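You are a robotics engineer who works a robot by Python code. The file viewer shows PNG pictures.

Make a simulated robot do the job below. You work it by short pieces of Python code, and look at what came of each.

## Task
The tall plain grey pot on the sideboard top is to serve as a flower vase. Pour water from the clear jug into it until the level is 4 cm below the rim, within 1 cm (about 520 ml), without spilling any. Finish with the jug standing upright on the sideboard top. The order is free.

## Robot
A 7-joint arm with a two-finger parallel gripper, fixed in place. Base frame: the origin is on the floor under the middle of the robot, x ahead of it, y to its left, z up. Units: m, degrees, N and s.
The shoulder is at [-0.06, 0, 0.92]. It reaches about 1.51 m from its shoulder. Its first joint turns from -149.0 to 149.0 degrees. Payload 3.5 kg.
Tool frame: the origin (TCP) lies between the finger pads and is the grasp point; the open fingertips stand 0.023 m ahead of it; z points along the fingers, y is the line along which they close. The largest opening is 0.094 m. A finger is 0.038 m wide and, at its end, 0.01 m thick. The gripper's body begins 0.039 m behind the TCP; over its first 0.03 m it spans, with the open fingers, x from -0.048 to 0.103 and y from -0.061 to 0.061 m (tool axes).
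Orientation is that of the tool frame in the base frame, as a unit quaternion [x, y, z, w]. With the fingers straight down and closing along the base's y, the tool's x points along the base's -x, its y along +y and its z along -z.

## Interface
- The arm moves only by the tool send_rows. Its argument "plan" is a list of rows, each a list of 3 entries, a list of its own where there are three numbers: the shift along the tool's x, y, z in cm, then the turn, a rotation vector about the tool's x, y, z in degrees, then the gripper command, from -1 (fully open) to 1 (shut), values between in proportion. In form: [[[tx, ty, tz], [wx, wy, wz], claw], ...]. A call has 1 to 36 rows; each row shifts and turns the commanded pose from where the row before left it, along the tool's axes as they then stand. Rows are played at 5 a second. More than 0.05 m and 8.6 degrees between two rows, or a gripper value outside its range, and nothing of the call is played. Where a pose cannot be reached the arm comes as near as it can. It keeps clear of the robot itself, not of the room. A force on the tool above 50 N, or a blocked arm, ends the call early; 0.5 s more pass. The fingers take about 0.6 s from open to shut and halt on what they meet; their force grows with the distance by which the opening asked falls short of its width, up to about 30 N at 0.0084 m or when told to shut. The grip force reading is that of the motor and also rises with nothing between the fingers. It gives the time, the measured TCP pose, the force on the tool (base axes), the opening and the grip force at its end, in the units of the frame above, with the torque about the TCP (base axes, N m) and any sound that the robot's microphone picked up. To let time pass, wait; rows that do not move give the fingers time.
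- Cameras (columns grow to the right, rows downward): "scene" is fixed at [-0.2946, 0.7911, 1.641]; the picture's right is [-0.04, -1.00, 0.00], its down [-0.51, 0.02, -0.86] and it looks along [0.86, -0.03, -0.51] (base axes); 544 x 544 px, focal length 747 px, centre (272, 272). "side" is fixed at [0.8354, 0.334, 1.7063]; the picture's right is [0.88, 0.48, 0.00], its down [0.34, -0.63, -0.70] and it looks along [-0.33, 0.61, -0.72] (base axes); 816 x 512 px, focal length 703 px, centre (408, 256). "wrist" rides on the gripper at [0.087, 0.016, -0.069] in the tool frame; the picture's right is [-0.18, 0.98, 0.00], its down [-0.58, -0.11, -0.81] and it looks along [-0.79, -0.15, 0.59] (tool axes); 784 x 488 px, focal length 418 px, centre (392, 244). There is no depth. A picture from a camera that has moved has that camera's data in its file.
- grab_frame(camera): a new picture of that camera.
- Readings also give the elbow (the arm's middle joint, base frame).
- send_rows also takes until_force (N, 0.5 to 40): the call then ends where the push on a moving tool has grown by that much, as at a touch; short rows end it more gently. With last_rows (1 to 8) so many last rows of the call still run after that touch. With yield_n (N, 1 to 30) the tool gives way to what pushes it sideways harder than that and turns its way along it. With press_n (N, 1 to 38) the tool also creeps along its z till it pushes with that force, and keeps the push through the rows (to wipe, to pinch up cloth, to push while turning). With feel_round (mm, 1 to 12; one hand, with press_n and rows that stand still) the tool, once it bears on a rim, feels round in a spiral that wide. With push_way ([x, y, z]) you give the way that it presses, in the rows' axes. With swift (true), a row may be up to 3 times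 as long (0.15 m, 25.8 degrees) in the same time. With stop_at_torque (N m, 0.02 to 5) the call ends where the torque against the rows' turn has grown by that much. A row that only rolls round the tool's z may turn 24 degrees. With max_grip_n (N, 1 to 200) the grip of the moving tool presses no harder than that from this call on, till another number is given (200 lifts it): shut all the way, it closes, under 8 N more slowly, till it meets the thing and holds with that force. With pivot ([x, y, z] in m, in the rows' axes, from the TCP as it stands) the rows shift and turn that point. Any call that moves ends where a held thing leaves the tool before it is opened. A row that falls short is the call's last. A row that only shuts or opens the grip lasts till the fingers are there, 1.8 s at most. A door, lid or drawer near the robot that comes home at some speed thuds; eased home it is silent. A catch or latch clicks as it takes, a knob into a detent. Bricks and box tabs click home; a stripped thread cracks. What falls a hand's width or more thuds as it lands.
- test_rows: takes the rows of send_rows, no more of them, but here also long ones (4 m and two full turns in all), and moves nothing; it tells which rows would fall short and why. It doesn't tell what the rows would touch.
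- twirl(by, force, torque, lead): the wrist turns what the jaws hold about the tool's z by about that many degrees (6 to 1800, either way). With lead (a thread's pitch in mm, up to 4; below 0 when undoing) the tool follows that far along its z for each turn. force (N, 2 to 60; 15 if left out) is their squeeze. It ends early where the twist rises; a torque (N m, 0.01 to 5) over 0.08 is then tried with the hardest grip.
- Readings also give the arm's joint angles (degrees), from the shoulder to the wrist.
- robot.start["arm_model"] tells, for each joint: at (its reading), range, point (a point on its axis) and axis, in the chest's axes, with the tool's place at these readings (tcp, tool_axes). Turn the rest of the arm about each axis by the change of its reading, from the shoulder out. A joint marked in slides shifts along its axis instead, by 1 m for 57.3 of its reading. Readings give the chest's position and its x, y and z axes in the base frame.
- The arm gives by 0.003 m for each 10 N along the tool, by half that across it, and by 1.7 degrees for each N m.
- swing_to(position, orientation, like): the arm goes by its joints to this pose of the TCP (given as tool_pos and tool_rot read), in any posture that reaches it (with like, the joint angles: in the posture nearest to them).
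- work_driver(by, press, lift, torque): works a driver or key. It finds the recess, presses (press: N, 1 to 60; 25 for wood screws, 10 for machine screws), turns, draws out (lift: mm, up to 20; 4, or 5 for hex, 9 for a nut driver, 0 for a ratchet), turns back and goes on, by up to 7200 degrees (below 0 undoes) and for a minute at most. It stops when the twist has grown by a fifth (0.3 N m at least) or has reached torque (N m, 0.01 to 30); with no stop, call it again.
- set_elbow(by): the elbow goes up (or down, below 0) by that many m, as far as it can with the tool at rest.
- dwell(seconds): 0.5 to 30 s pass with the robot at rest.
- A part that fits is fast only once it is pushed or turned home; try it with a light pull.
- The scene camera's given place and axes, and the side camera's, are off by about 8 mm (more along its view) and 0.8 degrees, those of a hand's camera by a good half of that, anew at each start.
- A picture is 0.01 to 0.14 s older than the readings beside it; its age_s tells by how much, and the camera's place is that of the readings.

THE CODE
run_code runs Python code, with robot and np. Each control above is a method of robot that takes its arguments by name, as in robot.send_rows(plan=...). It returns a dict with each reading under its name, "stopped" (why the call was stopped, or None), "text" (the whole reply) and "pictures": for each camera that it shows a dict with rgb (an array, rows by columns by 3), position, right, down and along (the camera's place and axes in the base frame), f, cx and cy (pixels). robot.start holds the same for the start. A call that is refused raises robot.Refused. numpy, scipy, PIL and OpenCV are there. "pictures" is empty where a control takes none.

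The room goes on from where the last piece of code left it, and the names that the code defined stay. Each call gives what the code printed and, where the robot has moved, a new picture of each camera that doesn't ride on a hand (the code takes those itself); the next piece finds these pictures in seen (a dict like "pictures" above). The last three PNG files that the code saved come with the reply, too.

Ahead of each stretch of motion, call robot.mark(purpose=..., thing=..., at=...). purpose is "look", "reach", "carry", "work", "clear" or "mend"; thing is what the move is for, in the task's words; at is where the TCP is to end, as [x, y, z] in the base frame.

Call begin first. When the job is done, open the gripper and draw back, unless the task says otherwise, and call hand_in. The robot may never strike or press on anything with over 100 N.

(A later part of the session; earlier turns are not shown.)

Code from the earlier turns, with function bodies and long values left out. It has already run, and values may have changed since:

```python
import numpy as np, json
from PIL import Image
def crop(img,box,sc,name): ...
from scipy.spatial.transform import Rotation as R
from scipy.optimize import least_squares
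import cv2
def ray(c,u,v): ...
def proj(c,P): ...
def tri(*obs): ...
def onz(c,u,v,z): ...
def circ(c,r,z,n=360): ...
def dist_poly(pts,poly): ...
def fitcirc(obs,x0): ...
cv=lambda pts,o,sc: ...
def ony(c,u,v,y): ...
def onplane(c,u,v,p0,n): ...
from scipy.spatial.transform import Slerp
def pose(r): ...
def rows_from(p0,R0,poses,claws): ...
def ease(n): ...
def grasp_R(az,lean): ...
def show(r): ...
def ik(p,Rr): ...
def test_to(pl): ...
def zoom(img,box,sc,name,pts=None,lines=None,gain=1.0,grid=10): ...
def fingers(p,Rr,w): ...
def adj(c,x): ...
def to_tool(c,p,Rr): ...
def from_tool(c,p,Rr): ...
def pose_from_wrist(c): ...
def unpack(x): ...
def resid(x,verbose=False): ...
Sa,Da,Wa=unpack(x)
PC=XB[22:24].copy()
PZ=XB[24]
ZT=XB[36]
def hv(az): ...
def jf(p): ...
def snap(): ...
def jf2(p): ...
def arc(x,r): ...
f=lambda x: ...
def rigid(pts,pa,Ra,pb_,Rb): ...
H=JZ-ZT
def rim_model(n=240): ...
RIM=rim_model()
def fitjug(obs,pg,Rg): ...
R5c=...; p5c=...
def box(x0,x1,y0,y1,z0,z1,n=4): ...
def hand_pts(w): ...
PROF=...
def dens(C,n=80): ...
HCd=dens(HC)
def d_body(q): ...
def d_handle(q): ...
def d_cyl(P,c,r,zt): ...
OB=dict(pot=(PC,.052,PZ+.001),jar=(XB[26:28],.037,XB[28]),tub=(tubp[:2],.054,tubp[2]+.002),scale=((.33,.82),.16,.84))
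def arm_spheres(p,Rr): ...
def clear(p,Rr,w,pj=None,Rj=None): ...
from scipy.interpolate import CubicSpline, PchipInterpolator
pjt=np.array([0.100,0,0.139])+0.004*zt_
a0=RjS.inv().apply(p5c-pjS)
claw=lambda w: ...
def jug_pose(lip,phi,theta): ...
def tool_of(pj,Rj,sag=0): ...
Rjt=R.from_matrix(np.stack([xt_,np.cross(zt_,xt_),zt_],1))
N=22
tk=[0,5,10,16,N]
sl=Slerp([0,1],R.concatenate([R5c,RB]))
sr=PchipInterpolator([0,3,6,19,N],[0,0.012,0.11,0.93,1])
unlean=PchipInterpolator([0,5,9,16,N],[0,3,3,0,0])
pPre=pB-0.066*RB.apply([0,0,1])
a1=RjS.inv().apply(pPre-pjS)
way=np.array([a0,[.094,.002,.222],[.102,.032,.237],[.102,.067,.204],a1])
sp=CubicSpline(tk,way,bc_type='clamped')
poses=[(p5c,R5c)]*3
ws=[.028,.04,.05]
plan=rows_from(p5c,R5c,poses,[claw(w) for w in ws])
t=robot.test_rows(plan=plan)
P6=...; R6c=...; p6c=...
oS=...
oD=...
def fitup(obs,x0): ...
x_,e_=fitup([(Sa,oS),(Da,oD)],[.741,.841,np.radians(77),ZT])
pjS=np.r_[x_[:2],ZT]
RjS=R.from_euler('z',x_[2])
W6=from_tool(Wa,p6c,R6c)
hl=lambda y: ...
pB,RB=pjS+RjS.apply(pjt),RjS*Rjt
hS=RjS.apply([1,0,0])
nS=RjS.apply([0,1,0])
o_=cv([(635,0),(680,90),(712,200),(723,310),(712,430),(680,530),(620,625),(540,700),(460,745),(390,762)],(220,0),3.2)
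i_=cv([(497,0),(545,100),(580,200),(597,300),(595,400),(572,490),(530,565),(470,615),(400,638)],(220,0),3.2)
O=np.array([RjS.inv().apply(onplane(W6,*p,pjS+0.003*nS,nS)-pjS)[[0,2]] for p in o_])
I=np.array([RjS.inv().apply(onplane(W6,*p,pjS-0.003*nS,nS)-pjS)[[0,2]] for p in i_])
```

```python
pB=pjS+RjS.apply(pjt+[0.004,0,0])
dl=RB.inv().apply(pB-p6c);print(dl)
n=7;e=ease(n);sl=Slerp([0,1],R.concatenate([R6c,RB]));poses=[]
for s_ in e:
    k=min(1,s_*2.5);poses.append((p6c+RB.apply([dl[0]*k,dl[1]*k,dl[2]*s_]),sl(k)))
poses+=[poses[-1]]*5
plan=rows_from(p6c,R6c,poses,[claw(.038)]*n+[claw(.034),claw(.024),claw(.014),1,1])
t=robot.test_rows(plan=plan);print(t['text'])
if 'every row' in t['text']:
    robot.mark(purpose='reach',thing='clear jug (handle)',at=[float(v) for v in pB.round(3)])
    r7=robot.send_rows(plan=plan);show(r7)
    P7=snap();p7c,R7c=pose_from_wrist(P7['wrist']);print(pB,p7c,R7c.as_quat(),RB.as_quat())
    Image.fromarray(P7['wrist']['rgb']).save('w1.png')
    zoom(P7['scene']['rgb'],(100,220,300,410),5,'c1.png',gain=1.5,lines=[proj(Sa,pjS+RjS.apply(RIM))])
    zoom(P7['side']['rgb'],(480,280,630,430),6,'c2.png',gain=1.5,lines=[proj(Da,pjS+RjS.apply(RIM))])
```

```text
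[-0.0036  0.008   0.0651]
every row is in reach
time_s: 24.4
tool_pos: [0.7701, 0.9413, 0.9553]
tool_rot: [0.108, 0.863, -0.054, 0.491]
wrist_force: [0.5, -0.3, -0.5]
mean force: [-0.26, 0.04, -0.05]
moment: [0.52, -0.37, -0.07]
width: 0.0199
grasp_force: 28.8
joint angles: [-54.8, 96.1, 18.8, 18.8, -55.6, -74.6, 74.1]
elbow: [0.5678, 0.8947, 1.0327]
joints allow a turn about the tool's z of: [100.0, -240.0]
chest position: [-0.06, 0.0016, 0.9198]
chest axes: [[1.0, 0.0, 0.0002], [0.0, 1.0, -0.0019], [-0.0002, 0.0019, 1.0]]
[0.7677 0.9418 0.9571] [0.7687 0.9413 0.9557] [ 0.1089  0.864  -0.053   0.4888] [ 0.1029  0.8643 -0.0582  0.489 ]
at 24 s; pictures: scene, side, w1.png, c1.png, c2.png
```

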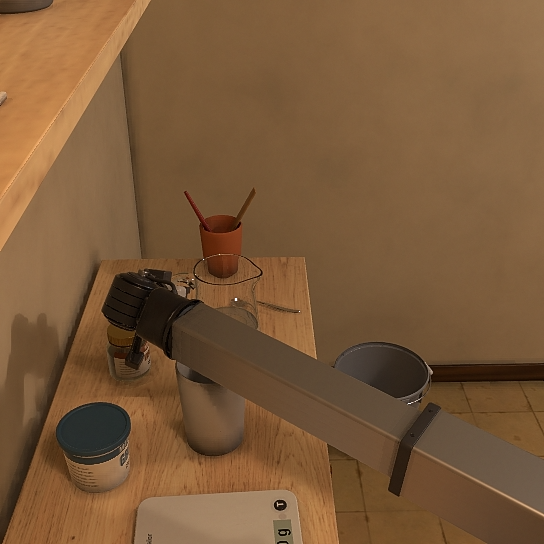

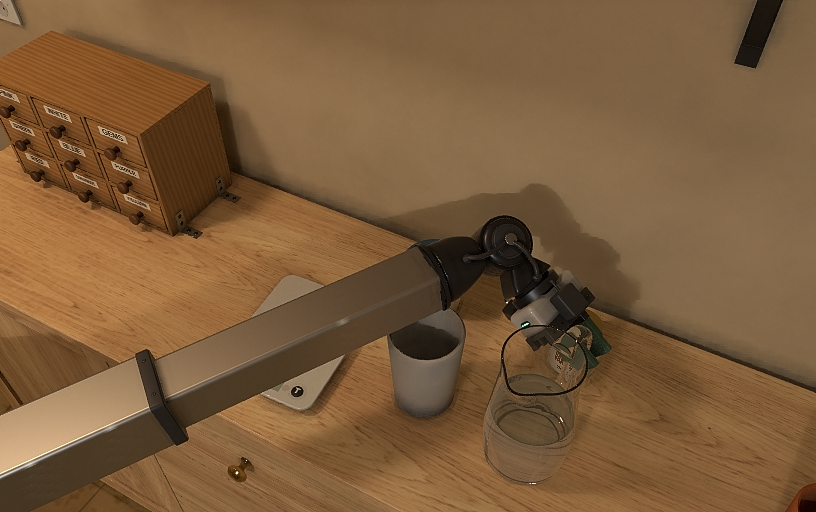

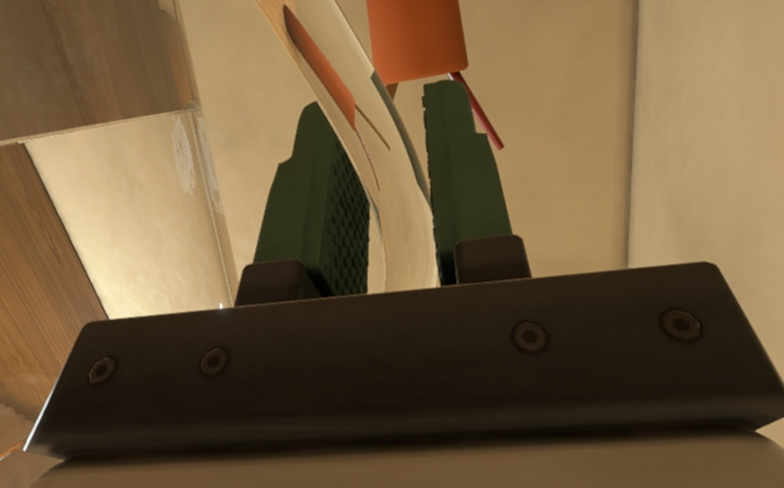

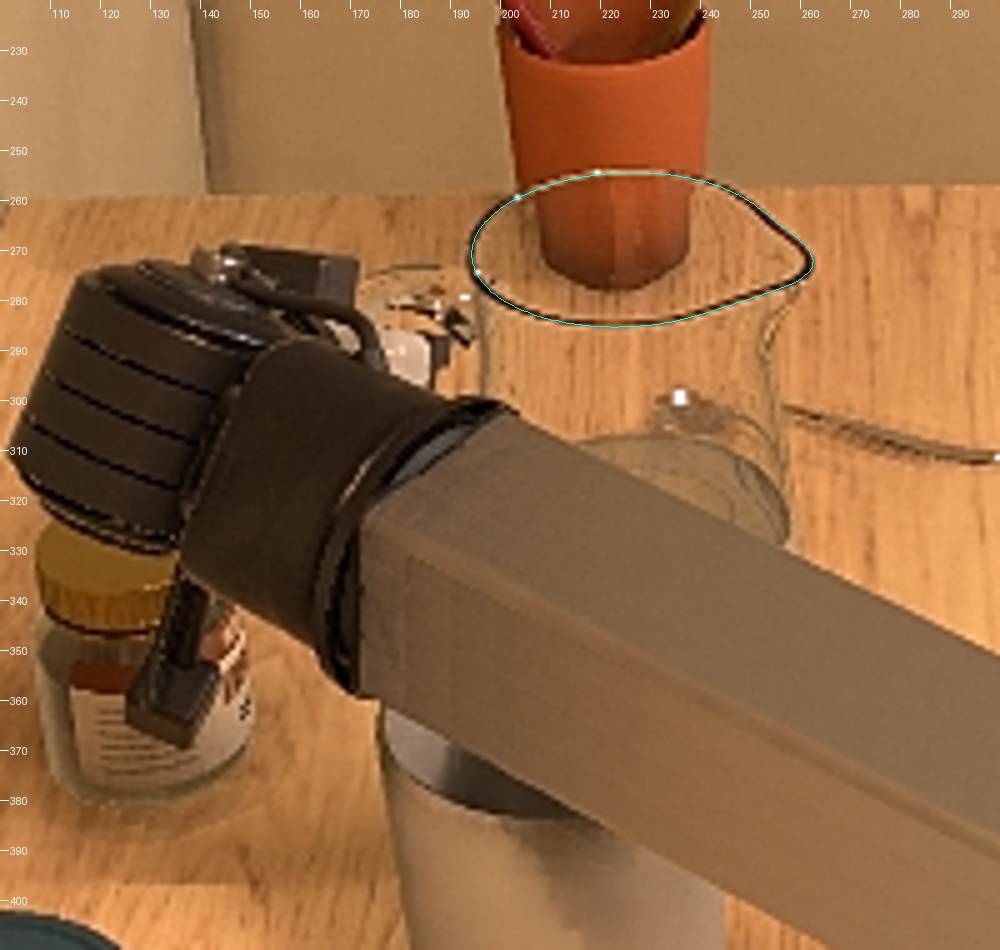

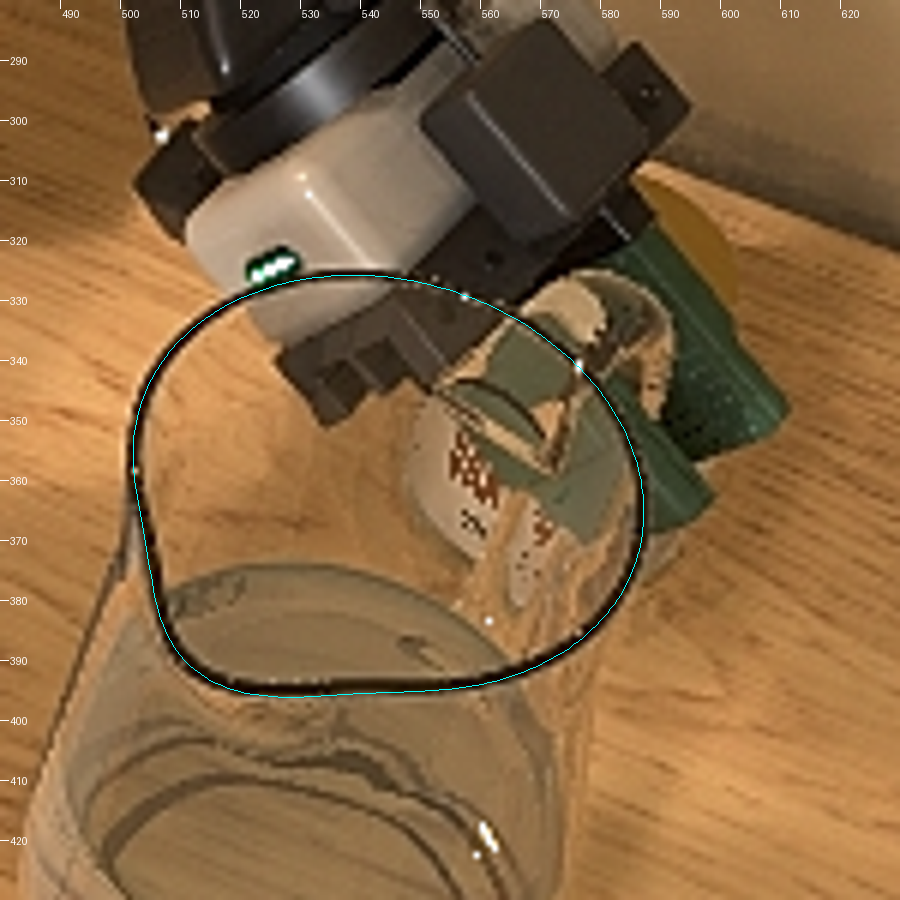

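```python
n=12;e=ease(n);poses=[]
for s_ in e:
    z=0.06*s_;poses.append((p7c+[0,0,z]-hS*0.028*(1-np.exp(-z/0.028)),R7c))
poses+=[poses[-1]]*5
plan=rows_from(p7c,R7c,poses,[1]*len(poses))
t=robot.test_rows(plan=plan);print(t['text'])
if 'every row' in t['text']:
    robot.mark(purpose='carry',thing='clear jug',at=[float(v) for v in poses[-1][0].round(3)])
    r8=robot.send_rows(plan=plan);show(r8)
    P8=snap();p8c,R8c=pose_from_wrist(P8['wrist']);print(poses[-1][0],p8c,R8c.as_quat())
    Image.fromarray(P8['wrist']['rgb']).save('w1.png')
    rim8=rigid(pjS+RjS.apply(RIM),p7c,R7c,p8c,R8c)
    zoom(P8['scene']['rgb'],(130,190,330,410),4.5,'c1.png',gain=1.5,lines=[proj(Sa,rim8)])
    zoom(P8['side']['rgb'],(460,260,640,490),4.5,'c2.png',gain=1.5,lines=[proj(Da,rim8)])
```

```text
every row is in reach
time_s: 27.9
tool_pos: [0.765, 0.9193, 1.0157]
tool_rot: [0.103, 0.866, -0.06, 0.486]
wrist_force: [0.3, -0.1, -17.2]
mean force: [-0.24, 0.09, -17.3]
moment: [1.32, -0.73, -0.01]
width: 0.0233
grasp_force: 30.0
joint angles: [-54.4, 99.2, 18.5, 18.5, -54.7, -76.5, 70.3]
elbow: [0.5616, 0.872, 1.0923]
joints allow a turn about the tool's z of: [100.0, -240.0]
chest position: [-0.0597, 0.0029, 0.9188]
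chest axes: [[1.0, 0.0, -0.0001], [0.0, 1.0, -0.0025], [0.0001, 0.0025, 1.0]]
[0.7629 0.9173 1.0157] [0.7632 0.9193 1.0151] [ 0.1037  0.8662 -0.0598  0.4852]
at 28 s; pictures: scene, side, w1.png, c1.png, c2.png
```

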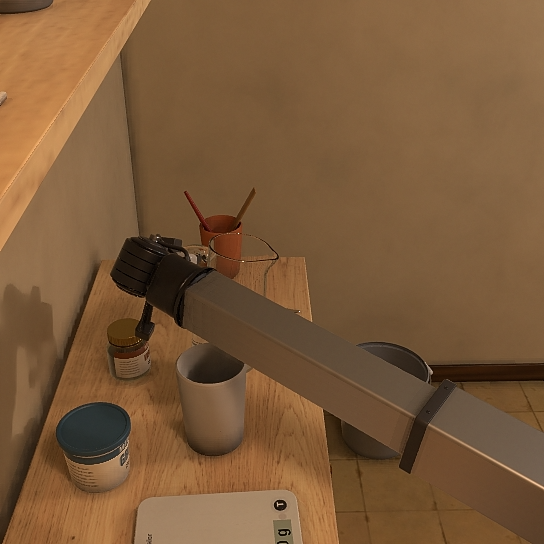

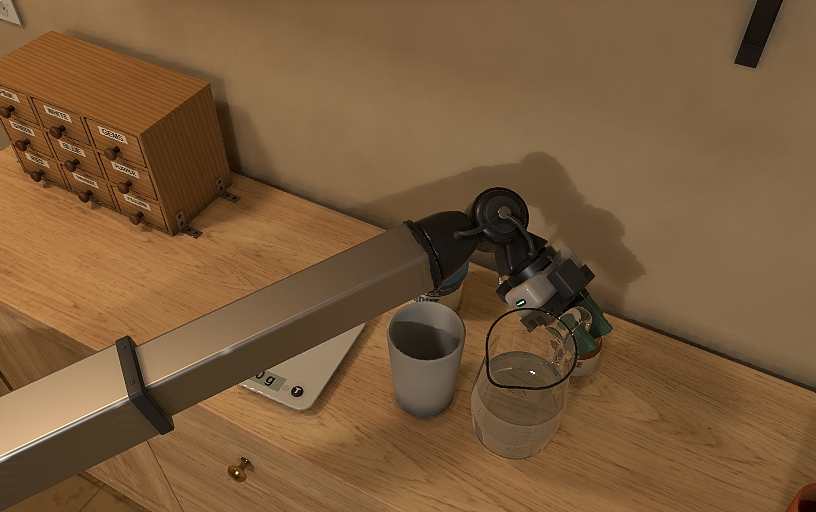

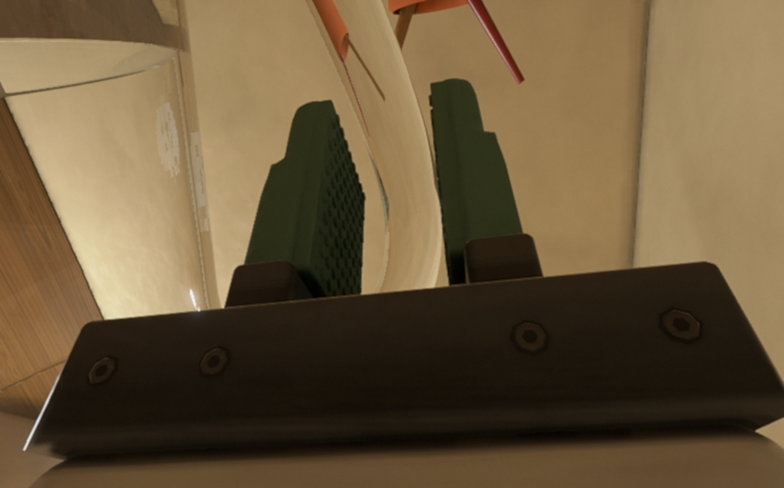

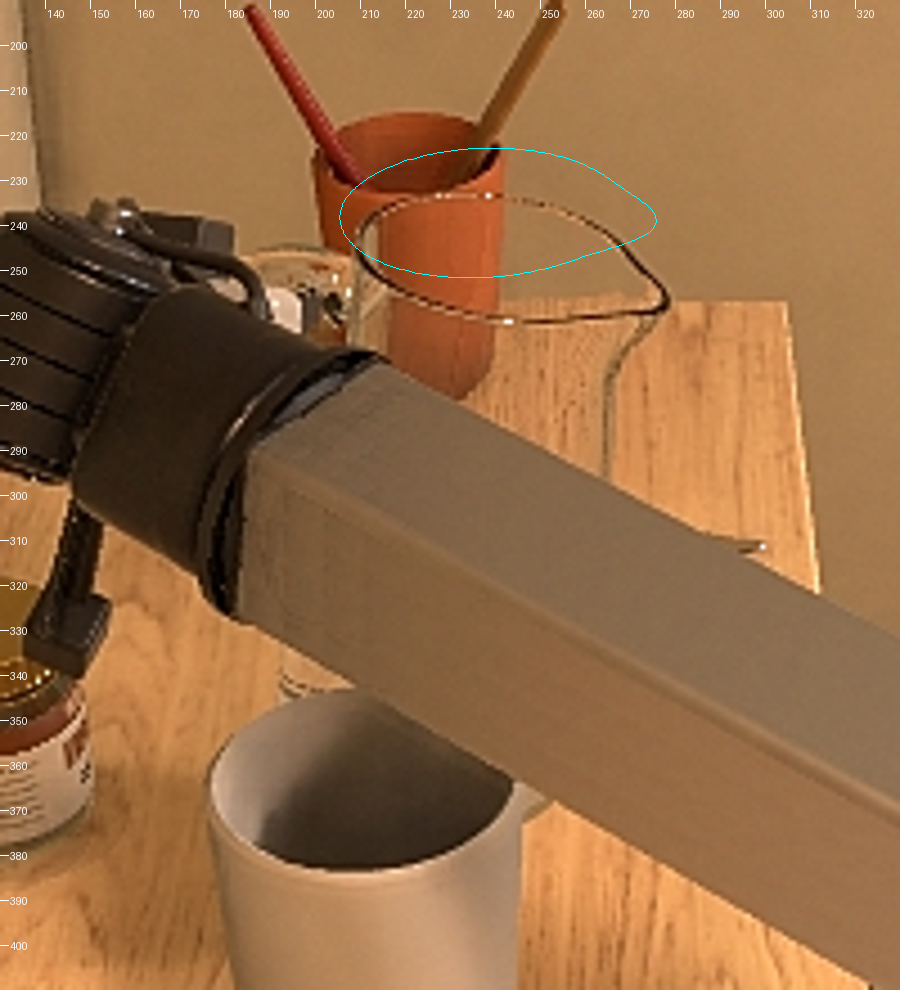

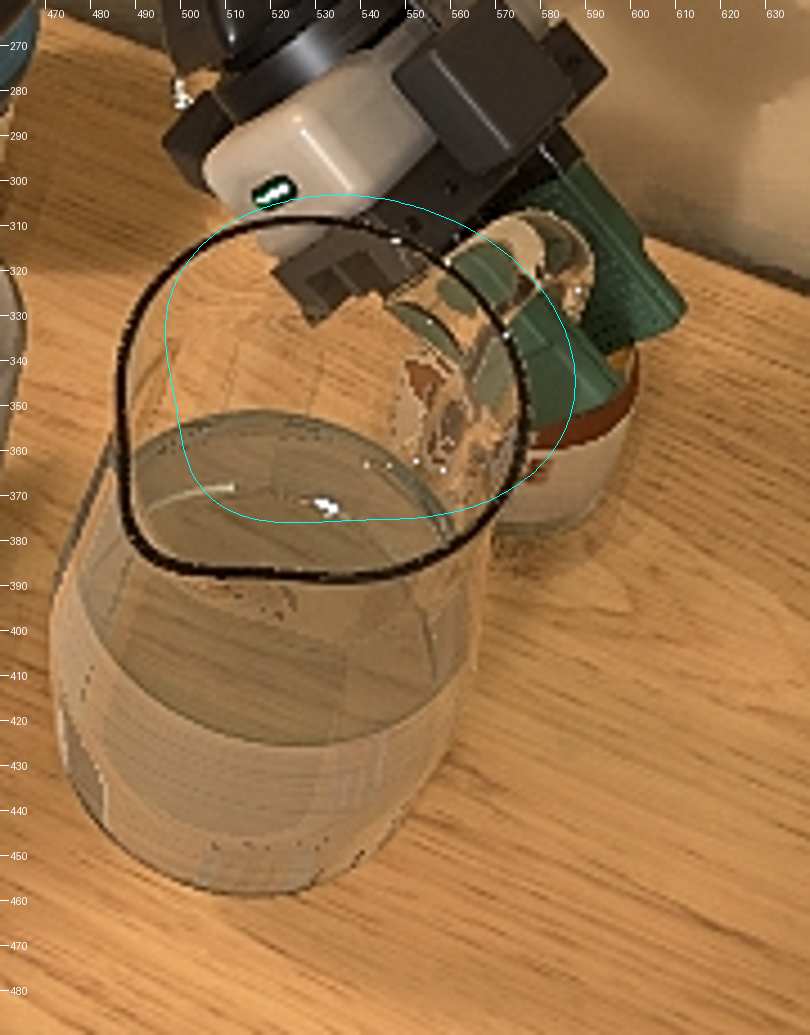

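```python
oS=cv([(358,240),(380,210),(445,196),(488,195),(560,212),(620,245),(667,297),(650,312),(580,319),(508,321),(440,307),(385,282)],(130,190),4.5)
oD=cv([(121,380),(135,315),(190,252),(290,219),(396,240),(470,288),(515,360),(524,430),(500,505),(430,562),(340,579),(240,572),(170,566),(130,530),(124,460)],(460,260),4.5)
pj8,Rj8,e_=fitjug([(Sa,oS,1),(Da,oD,1)],np.array([.725,.81,1.07]),RjS*R.from_euler('y',-10,degrees=True))
print(pj8,Rj8.as_euler('ZYX',degrees=True),e_)
print('tcp in jug',Rj8.inv().apply(p8c-pj8),'was',RjS.inv().apply(p7c-pjS))
print('rot in jug',np.degrees(((Rj8.inv()*R8c)*(RjS.inv()*R7c).inv()).as_rotvec()))
print('lowest',(pj8+Rj8.apply(circ((0,0),.055,0)))[:,2].min(), clear(p8c,R8c,.0233,pj8,Rj8))
import time;time.sleep(2)
g=robot.grab_frame(camera='wrist');w_=g['pictures']['wrist']['rgb']
a=cv2.cvtColor(P8['wrist']['rgb'],cv2.COLOR_RGB2GRAY).astype(np.float32);b=cv2.cvtColor(w_,cv2.COLOR_RGB2GRAY).astype(np.float32)
print(cv2.phaseCorrelate(a[0:250,0:220],b[0:250,0:220]),np.abs(a-b).mean())
Image.fromarray(np.clip(128+4*(a-b),0,255).astype(np.uint8)).save('c1.png')
```

```text
[0.7162 0.8464 0.8697] [69.4539 -7.1247  6.1353] 0.33005175074130944
tcp in jug [ 0.1021 -0.004   0.1349] was [ 0.1037 -0.0045  0.1356]
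rot in jug [-5.3751  8.5298  6.6301]
lowest 0.8607652072077984 {'pot': 0.053, 'jar': 0.062, 'tub': 0.108, 'scale': 0.161, 'wall': 0.126, 'F-body': 0.019, 'F-handle': -0.001, 'B-jug': 0.003, 'A-jug': 0.073}
((0.48447599870883096, -0.006012714290477561), 0.9529432097032335) 15.728573
at 28 s; pictures: c1.png
```

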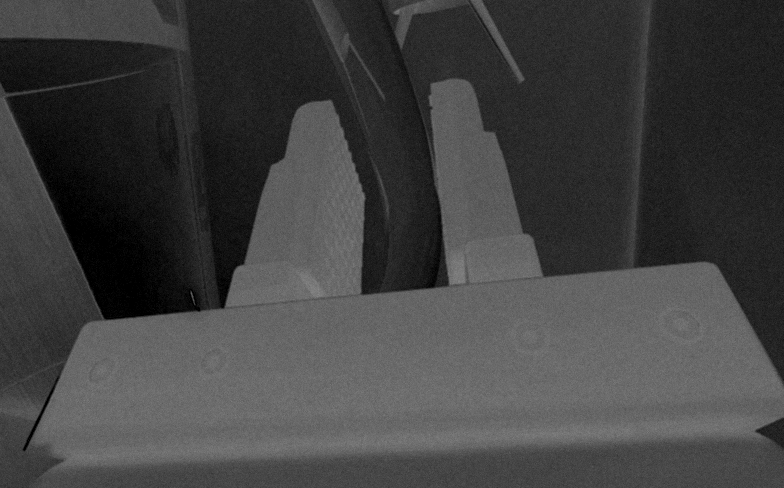

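```python
g_=0.002
X,Y,Z=np.meshgrid(np.arange(-.066,.066,g_)+g_/2,np.arange(-.06,.06,g_)+g_/2,np.arange(0,H,g_)+g_/2,indexing='ij')
Qv=np.stack([X,Y,Z],-1).reshape(-1,3)
a_=np.degrees(np.arctan2(Qv[:,1],-Qv[:,0]))
rin=np.interp(Qv[:,2],PROF[:,0],PROF[:,1])-0.003+0.0125*np.exp(-(a_/22)**2)*np.clip((Qv[:,2]-(H-.03))/.03,0,1)
Qv=Qv[(np.hypot(Qv[:,0],Qv[:,1])<rin)&(Qv[:,2]>0.008)]
V0=(Qv[:,2]<0.9231-ZT).sum()*g_**3*1e6;print('V0',V0)
def vol(theta):
    up=R.from_euler('y',-theta,degrees=True).inv().apply([0,0,1]);return (Qv@up<(RIM@up).min()).sum()*g_**3*1e6
print([(t,round(vol(t))) for t in range(45,92,3)])
JP=np.concatenate([circ((0,0),r,z,36) for z,r in dens(PROF,24)]+[RIM[::4],circ((0,0),.03,0,12)]+[np.c_[HCd[:,0]+.009,0*HCd[:,0],HCd[:,1]][::4]]+[np.array([[-0.047-0.0145*k,0,H-.03*(1-k)] for k in np.linspace(0,1,6)])])
def jclear(pj,Rj):
    P=pj+Rj.apply(JP);o={k:round(float(d_cyl(P,c,r,zt).min()),3) for k,(c,r,zt) in OB.items()};o['low']=round(float(P[:,2].min()),3);return o
# in-hand poses: as gripped (A) and as it hangs now (B)
inh=lambda p,Rr,pj,Rj:(Rr.inv().apply(pj-p),Rr.inv()*Rj)
IA=inh(p7c,R7c,pjS,RjS);IB=inh(p8c,R8c,pj8,Rj8)
dAB=(IB[1]*IA[1].inv()).as_rotvec();print('turn in tool axes',np.degrees(dAB))
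Rm=R.from_rotvec(-0.4*dAB);IC=(Rm.apply(IA[0]),Rm*IA[1])
jug_at=lambda p,Rr,I:(p+Rr.apply(I[0]),Rr*I[1])
def tool_for(lip,phi,theta,I):
    pj,Rj=jug_pose(lip,phi,theta);Rr=Rj*I[1].inv();return pj-Rr.apply(I[0]),Rr
def desc(pj,Rj):
    w=Rj.apply([0,0,1]);return dict(lip=(pj+Rj.apply([-0.0615,0,H])).round(3).tolist(),tilt=round(float(np.degrees(np.arccos(w[2]))),1),ypr=Rj.as_euler('ZYX',degrees=True).round(1).tolist())
PHI=-8
pE,RE=tool_for((PC[0]-0.035,PC[1]+0.005,1.04),PHI,43,IA);print(pE,ik(pE,RE))
for I in(IA,IB,IC):print(desc(*jug_at(pE,RE,I)),jclear(*jug_at(pE,RE,I)))
```

```text
V0 875.8720000000001
[(45, 1200), (48, 1150), (51, 1087), (54, 1013), (57, 925), (60, 822), (63, 705), (66, 585), (69, 468), (72, 359), (75, 259), (78, 170), (81, 95), (84, 37), (87, 3), (90, 0)]
turn in tool axes [ 1.3532  5.3215 10.7452]
[0.3751 0.893  1.0991] {'L': np.float64(0.911), 'j6': np.float64(59.6), 'j7': np.float64(6.8)}
{'lip': [0.544, 0.865, 1.04], 'tilt': 43.0, 'ypr': [172.0, -43.0, 0.0]} {'pot': 0.05, 'jar': 0.25, 'tub': 0.083, 'scale': 0.054, 'low': 0.894}
{'lip': [0.531, 0.853, 1.019], 'tilt': 52.0, 'ypr': [160.9, -50.7, 13.5]} {'pot': 0.051, 'jar': 0.253, 'tub': 0.105, 'scale': 0.057, 'low': 0.897}
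{'lip': [0.548, 0.869, 1.05], 'tilt': 39.7, 'ypr': [175.4, -39.5, -4.4]} {'pot': 0.048, 'jar': 0.252, 'tub': 0.073, 'scale': 0.055, 'low': 0.895}
at 28 s; pictures: none, as the robot has not moved
```

```python
pE,RE=tool_for((PC[0]-0.035,PC[1]+0.005,1.04),PHI,40,IA)
y0,t0,r0=jug_at(p8c,R8c,IA)[1].as_euler('ZYX',degrees=True);print(y0,t0,r0)
N=34
spc=CubicSpline([0,9,18,26,N],np.array([p8c,[.735,.885,1.135],[.59,.865,1.185],[.435,.878,1.16],pE]),bc_type='clamped')
yw=PchipInterpolator([0,2,8,26,32,N],[0,0.002,0.08,0.88,0.998,1]);tl=PchipInterpolator([0,2,10,22,32,N],[0,0.01,0.3,0.62,0.99,1])
poses=[]
for i in range(1,N+1):
    a=float(yw(i));b=float(tl(i))
    Rj=R.from_euler('ZYX',[y0+(PHI+180-y0)*a,t0+(-40-t0)*b,r0*(1-b)],degrees=True);poses.append((spc(i),Rj*IA[1].inv()))
plan=rows_from(p8c,R8c,poses,[1]*N)
print(max(np.linalg.norm(r[0]) for r in plan),max(np.linalg.norm(r[1]) for r in plan))
Pp=np.array([p8c]+[p for p,_ in poses]);print('acc',np.abs(np.diff(Pp,2,axis=0)).max(0)/.04)
for i,(q,Q) in enumerate(poses):
    if i%2: print(i+1,q.round(3),[float(v) for v in ik(q,Q).values()],list(clear(q,Q,.023).values()),[list(jclear(*jug_at(q,Q,I)).values())[:4] for I in(IB,IC)])
print(robot.test_rows(plan=plan)['text']);planC=plan;posesC=poses
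print('highest arm point',max(arm_spheres(q,Q)[0][0][2] for q,Q in poses)+.06)
```

```text
76.55839278531002 1.0230708837414324 0.364623672171417
2.0893896583134683 5.411691217653749
acc [0.0505 0.0325 0.1208]
2 [0.763 0.917 1.025] [1.185, 76.6, -70.2] [0.053, 0.07, 0.115, 0.168, 0.129] [[0.031, 0.074, 0.166, 0.179], [0.059, 0.092, 0.206, 0.207]]
4 [0.761 0.909 1.051] [1.177, 75.3, -69.5] [0.06, 0.096, 0.134, 0.186, 0.142] [[0.032, 0.088, 0.17, 0.187], [0.062, 0.11, 0.212, 0.216]]
6 [0.755 0.9   1.085] [1.162, 72.5, -68.7] [0.075, 0.133, 0.162, 0.21, 0.164] [[0.032, 0.099, 0.176, 0.198], [0.066, 0.132, 0.22, 0.228]]
8 [0.743 0.89  1.12 ] [1.143, 69.2, -67.7] [0.098, 0.175, 0.19, 0.235, 0.188] [[0.029, 0.118, 0.183, 0.208], [0.067, 0.146, 0.227, 0.239]]
10 [0.725 0.881 1.148] [1.119, 65.5, -65.1] [0.121, 0.214, 0.21, 0.257, 0.204] [[0.033, 0.139, 0.189, 0.214], [0.068, 0.162, 0.23, 0.244]]
12 [0.699 0.874 1.166] [1.089, 60.9, -60.0] [0.14, 0.248, 0.224, 0.274, 0.218] [[0.042, 0.157, 0.192, 0.214], [0.067, 0.175, 0.228, 0.244]]
14 [0.667 0.869 1.177] [1.056, 56.1, -52.4] [0.151, 0.267, 0.236, 0.287, 0.232] [[0.048, 0.17, 0.19, 0.208], [0.066, 0.182, 0.22, 0.236]]
16 [0.63  0.866 1.183] [1.024, 52.2, -42.5] [0.157, 0.282, 0.247, 0.287, 0.238] [[0.046, 0.181, 0.183, 0.198], [0.064, 0.184, 0.206, 0.224]]
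18 [0.59  0.865 1.185] [0.995, 50.0, -31.1] [0.164, 0.297, 0.26, 0.286, 0.238] [[0.034, 0.194, 0.17, 0.186], [0.06, 0.186, 0.188, 0.209]]
20 [0.548 0.866 1.185] [0.972, 49.9, -19.6] [0.176, 0.314, 0.266, 0.287, 0.235] [[0.026, 0.211, 0.153, 0.171], [0.049, 0.19, 0.168, 0.194]]
22 [0.507 0.869 1.182] [0.954, 51.5, -9.8] [0.182, 0.333, 0.258, 0.285, 0.232] [[0.021, 0.232, 0.136, 0.154], [0.034, 0.201, 0.145, 0.177]]
24 [0.469 0.873 1.174] [0.94, 53.8, -2.8] [0.181, 0.351, 0.249, 0.278, 0.228] [[0.025, 0.253, 0.121, 0.137], [0.021, 0.217, 0.12, 0.155]]
26 [0.435 0.878 1.16 ] [0.929, 55.7, 1.2] [0.182, 0.363, 0.238, 0.266, 0.224] [[0.043, 0.269, 0.114, 0.12], [0.014, 0.237, 0.096, 0.128]]
28 [0.408 0.883 1.139] [0.919, 57.2, 4.2] [0.172, 0.368, 0.224, 0.247, 0.219] [[0.054, 0.274, 0.111, 0.097], [0.031, 0.25, 0.078, 0.102]]
30 [0.388 0.888 1.116] [0.914, 58.8, 6.9] [0.162, 0.367, 0.21, 0.226, 0.215] [[0.055, 0.261, 0.107, 0.073], [0.041, 0.258, 0.071, 0.076]]
32 [0.376 0.892 1.098] [0.909, 59.2, 8.3] [0.155, 0.362, 0.2, 0.209, 0.212] [[0.052, 0.254, 0.102, 0.055], [0.045, 0.255, 0.069, 0.056]]
34 [0.372 0.893 1.09 ] [0.907, 58.9, 8.5] [0.153, 0.36, 0.196, 0.201, 0.21] [[0.049, 0.252, 0.1, 0.047], [0.045, 0.252, 0.068, 0.048]]
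every row is in reach
highest arm point 1.3288152774396769
at 28 s; pictures: scene, side
```

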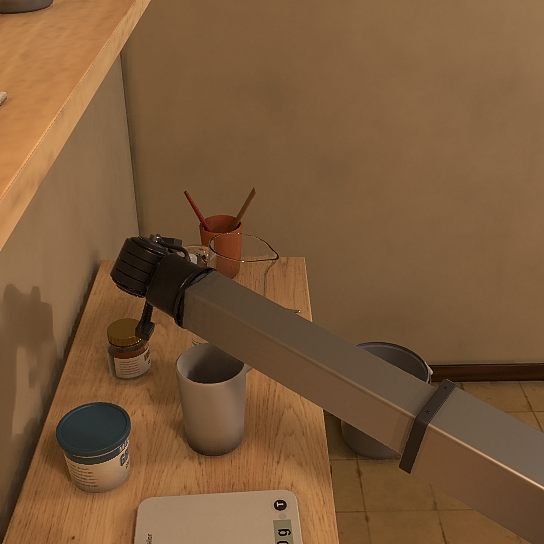

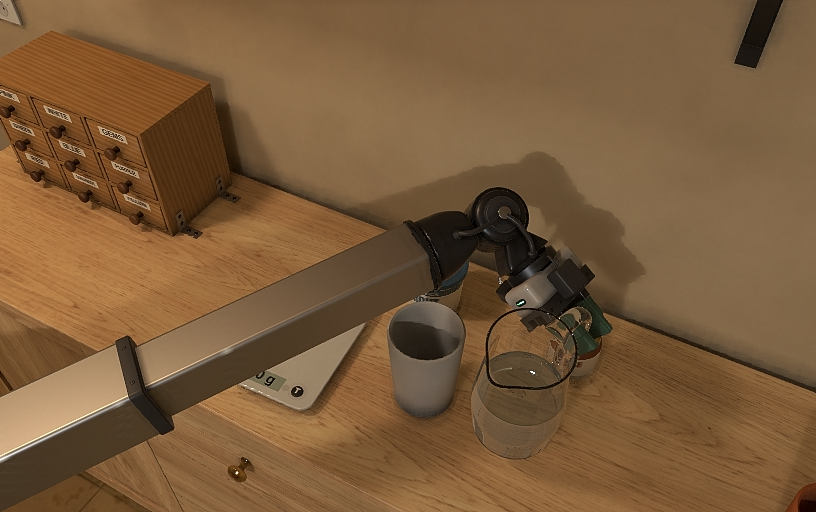

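```python
N=35
spc=CubicSpline([0,9,18,26,N],np.array([p8c,[.74,.882,1.145],[.592,.86,1.205],[.425,.875,1.18],pE]),bc_type='clamped')
yw=PchipInterpolator([0,2,8,26,33,N],[0,0.002,0.08,0.87,0.998,1]);tl=PchipInterpolator([0,2,10,22,33,N],[0,0.01,0.3,0.62,0.99,1])
poses=[]
for i in range(1,N+1):
    a=float(yw(i));b=float(tl(i))
    Rj=R.from_euler('ZYX',[y0+(PHI+180-y0)*a,t0+(-40-t0)*b,r0*(1-b)],degrees=True);poses.append((spc(i),Rj*IA[1].inv()))
plan=rows_from(p8c,R8c,poses,[1]*N)
mc={k:min(jclear(*jug_at(q,Q,I))[k] for q,Q in poses for I in(IA,IB,IC)) for k in('pot','jar','tub','scale')};print(mc)
t=robot.test_rows(plan=plan);print(t['text'])
if 'every row' in t['text'] and min(mc.values())>0.025:
    robot.mark(purpose='carry',thing='clear jug (to the grey pot)',at=[float(v) for v in pE.round(3)])
    r9=robot.send_rows(plan=plan);show(r9)
    d9=robot.dwell(seconds=1.0);show(d9)
    P9=snap();p9c,R9c=pose_from_wrist(P9['wrist']);print(pE,p9c,R9c.as_quat(),RE.as_quat())
    Image.fromarray(P9['wrist']['rgb']).save('w1.png')
    rims=[(lambda j:j[0]+j[1].apply(RIM))(jug_at(p9c,R9c,I)) for I in(IA,)]
    zoom(P9['scene']['rgb'],(110,230,310,470),4.5,'c1.png',gain=1.5,lines=[proj(Sa,r) for r in rims])
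    zoom(P9['side']['rgb'],(250,170,490,400),4.5,'c2.png',gain=1.5,lines=[proj(Da,r) for r in rims])
```

```text
{'pot': 0.031, 'jar': 0.069, 'tub': 0.068, 'scale': 0.046}
every row is in reach
time_s: 35.9
tool_pos: [0.3721, 0.8922, 1.0889]
tool_rot: [-0.407, 0.731, 0.527, 0.146]
wrist_force: [0.4, 0.0, -16.6]
moment: [0.31, 0.53, 0.01]
width: 0.0198
grasp_force: 28.1
joint angles: [-57.5, 105.4, 10.5, 10.5, 50.1, -59.5, -8.4]
elbow: [0.3551, 0.6559, 1.1354]
joints allow a turn about the tool's z of: [180.0, -160.0]
chest position: [-0.06, 0.0027, 0.9188]
chest axes: [[1.0, 0.0, 0.0002], [0.0, 1.0, -0.0023], [-0.0002, 0.0023, 1.0]]
time_s: 36.9
tool_pos: [0.3723, 0.8921, 1.0891]
tool_rot: [-0.409, 0.73, 0.527, 0.151]
wrist_force: [0.1, 0.0, -17.3]
mean force: [0.2, -0.09, -17.06]
moment: [0.22, 0.55, -0.06]
width: 0.0198
grasp_force: 27.9
joint angles: [-57.5, 105.4, 10.5, 10.5, 50.0, -59.2, -8.8]
elbow: [0.359, 0.658, 1.1338]
chest position: [-0.06, 0.0027, 0.9188]
chest axes: [[1.0, 0.0, 0.0002], [0.0, 1.0, -0.0023], [-0.0002, 0.0023, 1.0]]
[0.3723 0.8934 1.09  ] [0.3727 0.8913 1.0887] [-0.409   0.7303  0.5262  0.1502] [-0.4045  0.7302  0.5302  0.1485]
at 37 s; pictures: scene, side, w1.png, c1.png, c2.png
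```

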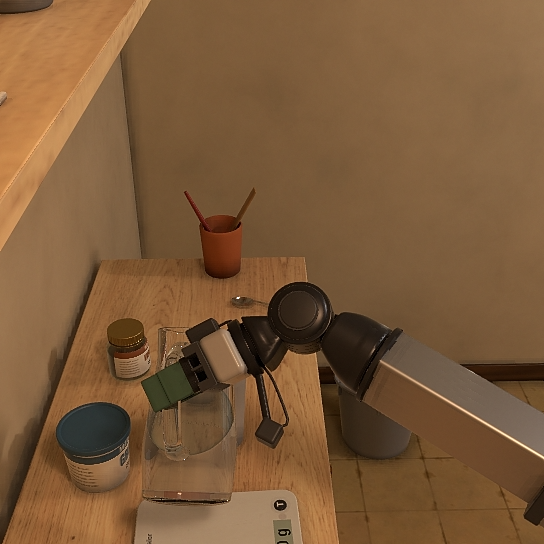

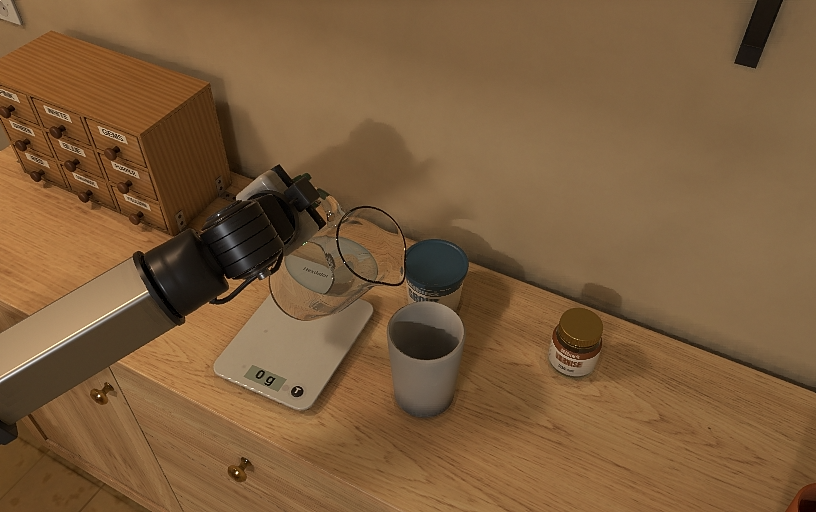

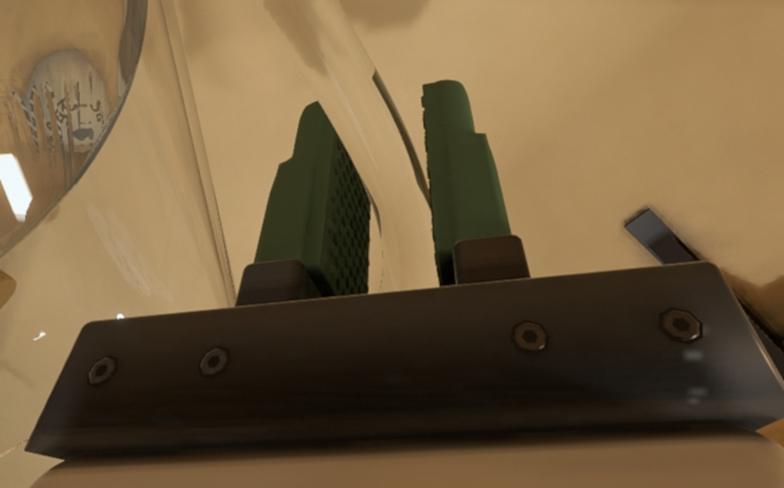

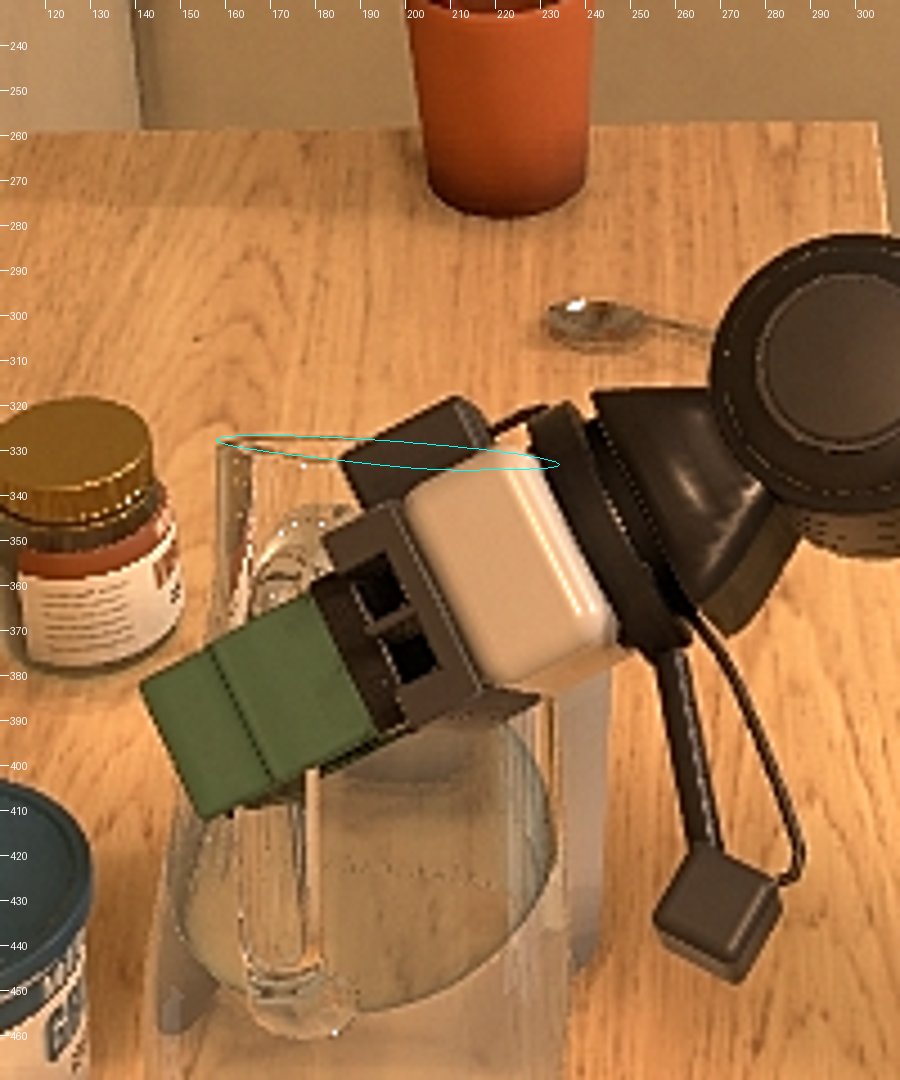

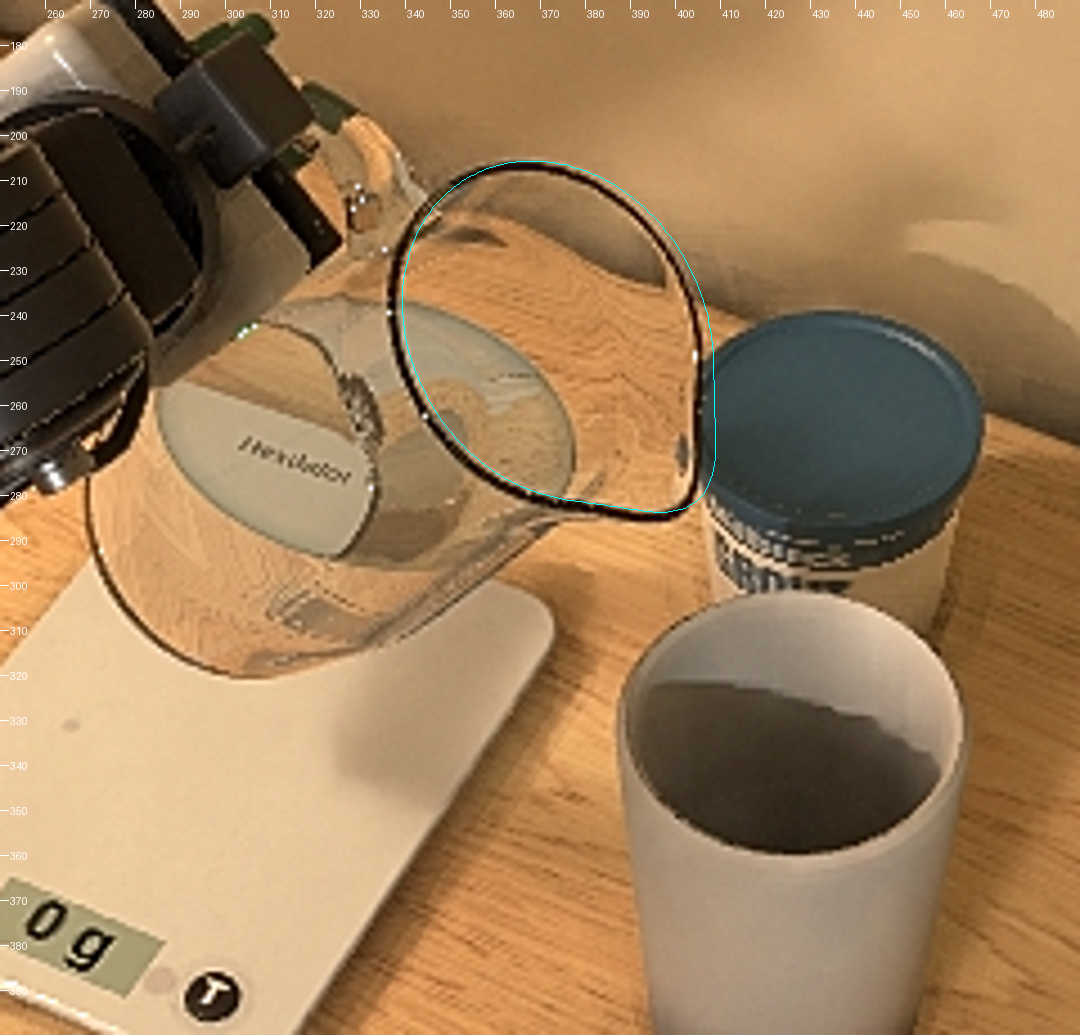

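```python
oS=cv([(218,441),(260,438),(300,437),(345,440),(260,455),(305,462)],(110,230),4.5)
oD=cv([(391,310),(405,240),(455,185),(525,164),(600,185),(660,240),(693,320),(700,400),(697,480),(682,510),(645,517),(570,506),(500,485),(425,417)],(250,170),4.5)
pg,Rg=jug_at(p9c,R9c,IA)
def fitjug2(obs,p,Rr,I):
    # turn about the grip, with a small shift allowed
    def f(x):
        Q=R.from_rotvec(x[3:]);J=(Q.apply(I[0])+x[:3],Q*I[1]);pj,Rj=jug_at(p,Rr,J);pts=pj+Rj.apply(RIM)
        return np.concatenate([dist_poly(q,proj(c,pts))/s for c,q,s in obs]+[x[:3]/.003,x[3:]/.1])
    s_=least_squares(f,np.zeros(6),x_scale=[.003]*3+[.05]*3);x=s_.x;Q=R.from_rotvec(x[3:])
    print('shift',x[:3],'turn',np.degrees(x[3:]),'res',np.abs(s_.fun[:-6]).mean());return (Q.apply(I[0])+x[:3],Q*I[1])
I9=fitjug2([(Sa,oS,1),(Da,oD,.6)],p9c,R9c,IA);print(desc(*jug_at(p9c,R9c,I9)),desc(pg,Rg))
uP=np.array([np.cos(np.radians(PHI)),np.sin(np.radians(PHI)),0])
for back in(.012,.018):
  for dz in(.02,.028):
    lip=np.r_[PC,PZ+dz]-back*uP
    print(back,dz,[jclear(*jug_pose(lip,PHI,t))['pot'] for t in(50,55,60,66,73)],jclear(*jug_pose(lip,PHI,55))['scale'])
# pot volume
for rin_top,rin_bot in((.048,.040),):
    zz=np.linspace(ZT+.007,PZ,200);rr=np.interp(zz,[ZT,PZ],[rin_bot,rin_top]);Vc=np.cumsum(np.pi*rr**2)*(zz[1]-zz[0])*1e6
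    print([(d,round(float(np.interp(PZ-d,zz,Vc)))) for d in(.03,.04,.05,.06,.08)])
```

```text
shift [-0.0001  0.0024 -0.0004] turn [0.6694 0.0442 1.5318] res 0.3925517249463287
{'lip': [0.542, 0.859, 1.04], 'tilt': 40.3, 'ypr': [170.2, -40.3, 1.5]} {'lip': [0.545, 0.863, 1.041], 'tilt': 39.4, 'ypr': [172.0, -39.4, 0.3]}
0.012 0.02 [0.004, 0.007, 0.011, 0.015, 0.019] 0.033
0.012 0.028 [0.009, 0.014, 0.018, 0.023, 0.027] 0.041
0.018 0.02 [0.008, 0.011, 0.014, 0.018, 0.019] 0.033
0.018 0.028 [0.013, 0.017, 0.021, 0.025, 0.027] 0.041
[(0.03, 641), (0.04, 575), (0.05, 509), (0.06, 446), (0.08, 323)]
at 37 s; pictures: none, as the robot has not moved
```

```python
def lip_for(th): return np.r_[PC,PZ+np.interp(th,[54,60,68],[.028,.026,.022])]-0.016*uP
pj,Rj=jug_at(p9c,R9c,I9);l0=pj+Rj.apply([-0.0615,0,H]);y9,t9,r9_=Rj.as_euler('ZYX',degrees=True)
PHI=-9;uP=np.array([np.cos(np.radians(PHI)),np.sin(np.radians(PHI)),0])
n=12;e=ease(n);poses=[]
for s_ in e:
    Rj=R.from_euler('ZYX',[y9+(PHI+180-y9)*s_,t9+(-54-t9)*s_,r9_*(1-s_)],degrees=True)
    lip=l0+(lip_for(54)-l0)*s_;pj=lip-Rj.apply([-0.0615,0,H]);Rr=Rj*I9[1].inv();poses.append((pj-Rr.apply(I9[0]),Rr))
print([jclear(*jug_at(q,Q,I9))['pot'] for q,Q in poses],clear(*poses[-1],.02))
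poses+=[poses[-1]]*6
plan=rows_from(p9c,R9c,poses,[1]*len(poses))
t=robot.test_rows(plan=plan);print(t['text'])
if 'every row' in t['text']:
    robot.mark(purpose='work',thing='clear jug (pour into the grey pot)',at=[float(v) for v in poses[-1][0].round(3)])
    r10=robot.send_rows(plan=plan);show(r10)
    P10=snap();p10,R10=pose_from_wrist(P10['wrist']);print(poses[-1][0],p10,desc(*jug_at(p10,R10,I9)))
    j=jug_at(p10,R10,I9);rm=j[0]+j[1].apply(RIM)
    zoom(P10['scene']['rgb'],(130,310,290,470),6,'c1.png',gain=1.5,lines=[proj(Sa,rm),proj(Sa,circ(PC,.05,PZ))])
    zoom(P10['side']['rgb'],(300,220,490,400),5.5,'c2.png',gain=1.5,lines=[proj(Da,rm),proj(Da,circ(PC,.05,PZ))])
```

```text
[0.047, 0.045, 0.043, 0.04, 0.037, 0.032, 0.028, 0.024, 0.021, 0.018, 0.016, 0.015] {'pot': 0.114, 'jar': 0.321, 'tub': 0.177, 'scale': 0.199, 'wall': 0.214}
every row is in reach
time_s: 40.5
tool_pos: [0.4123, 0.8904, 1.081]
tool_rot: [-0.339, 0.728, 0.59, 0.078]
wrist_force: [-0.4, -0.7, -17.7]
mean force: [0.12, -0.18, -16.86]
moment: [0.16, 0.16, 0.01]
width: 0.0199
grasp_force: 27.6
joint angles: [-54.6, 103.4, 11.0, 11.0, 61.5, -60.3, -5.8]
elbow: [0.4041, 0.6507, 1.1089]
joints allow a turn about the tool's z of: [170.0, -160.0]
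chest position: [-0.06, 0.0027, 0.9188]
chest axes: [[1.0, 0.0, 0.0002], [0.0, 1.0, -0.0023], [-0.0002, 0.0023, 1.0]]
[0.4103 0.8913 1.0814] [0.4089 0.8901 1.0798] {'lip': [0.562, 0.862, 0.991], 'tilt': 54.0, 'ypr': [171.1, -54.0, 0.2]}
at 41 s; pictures: scene, side, c1.png, c2.png
```

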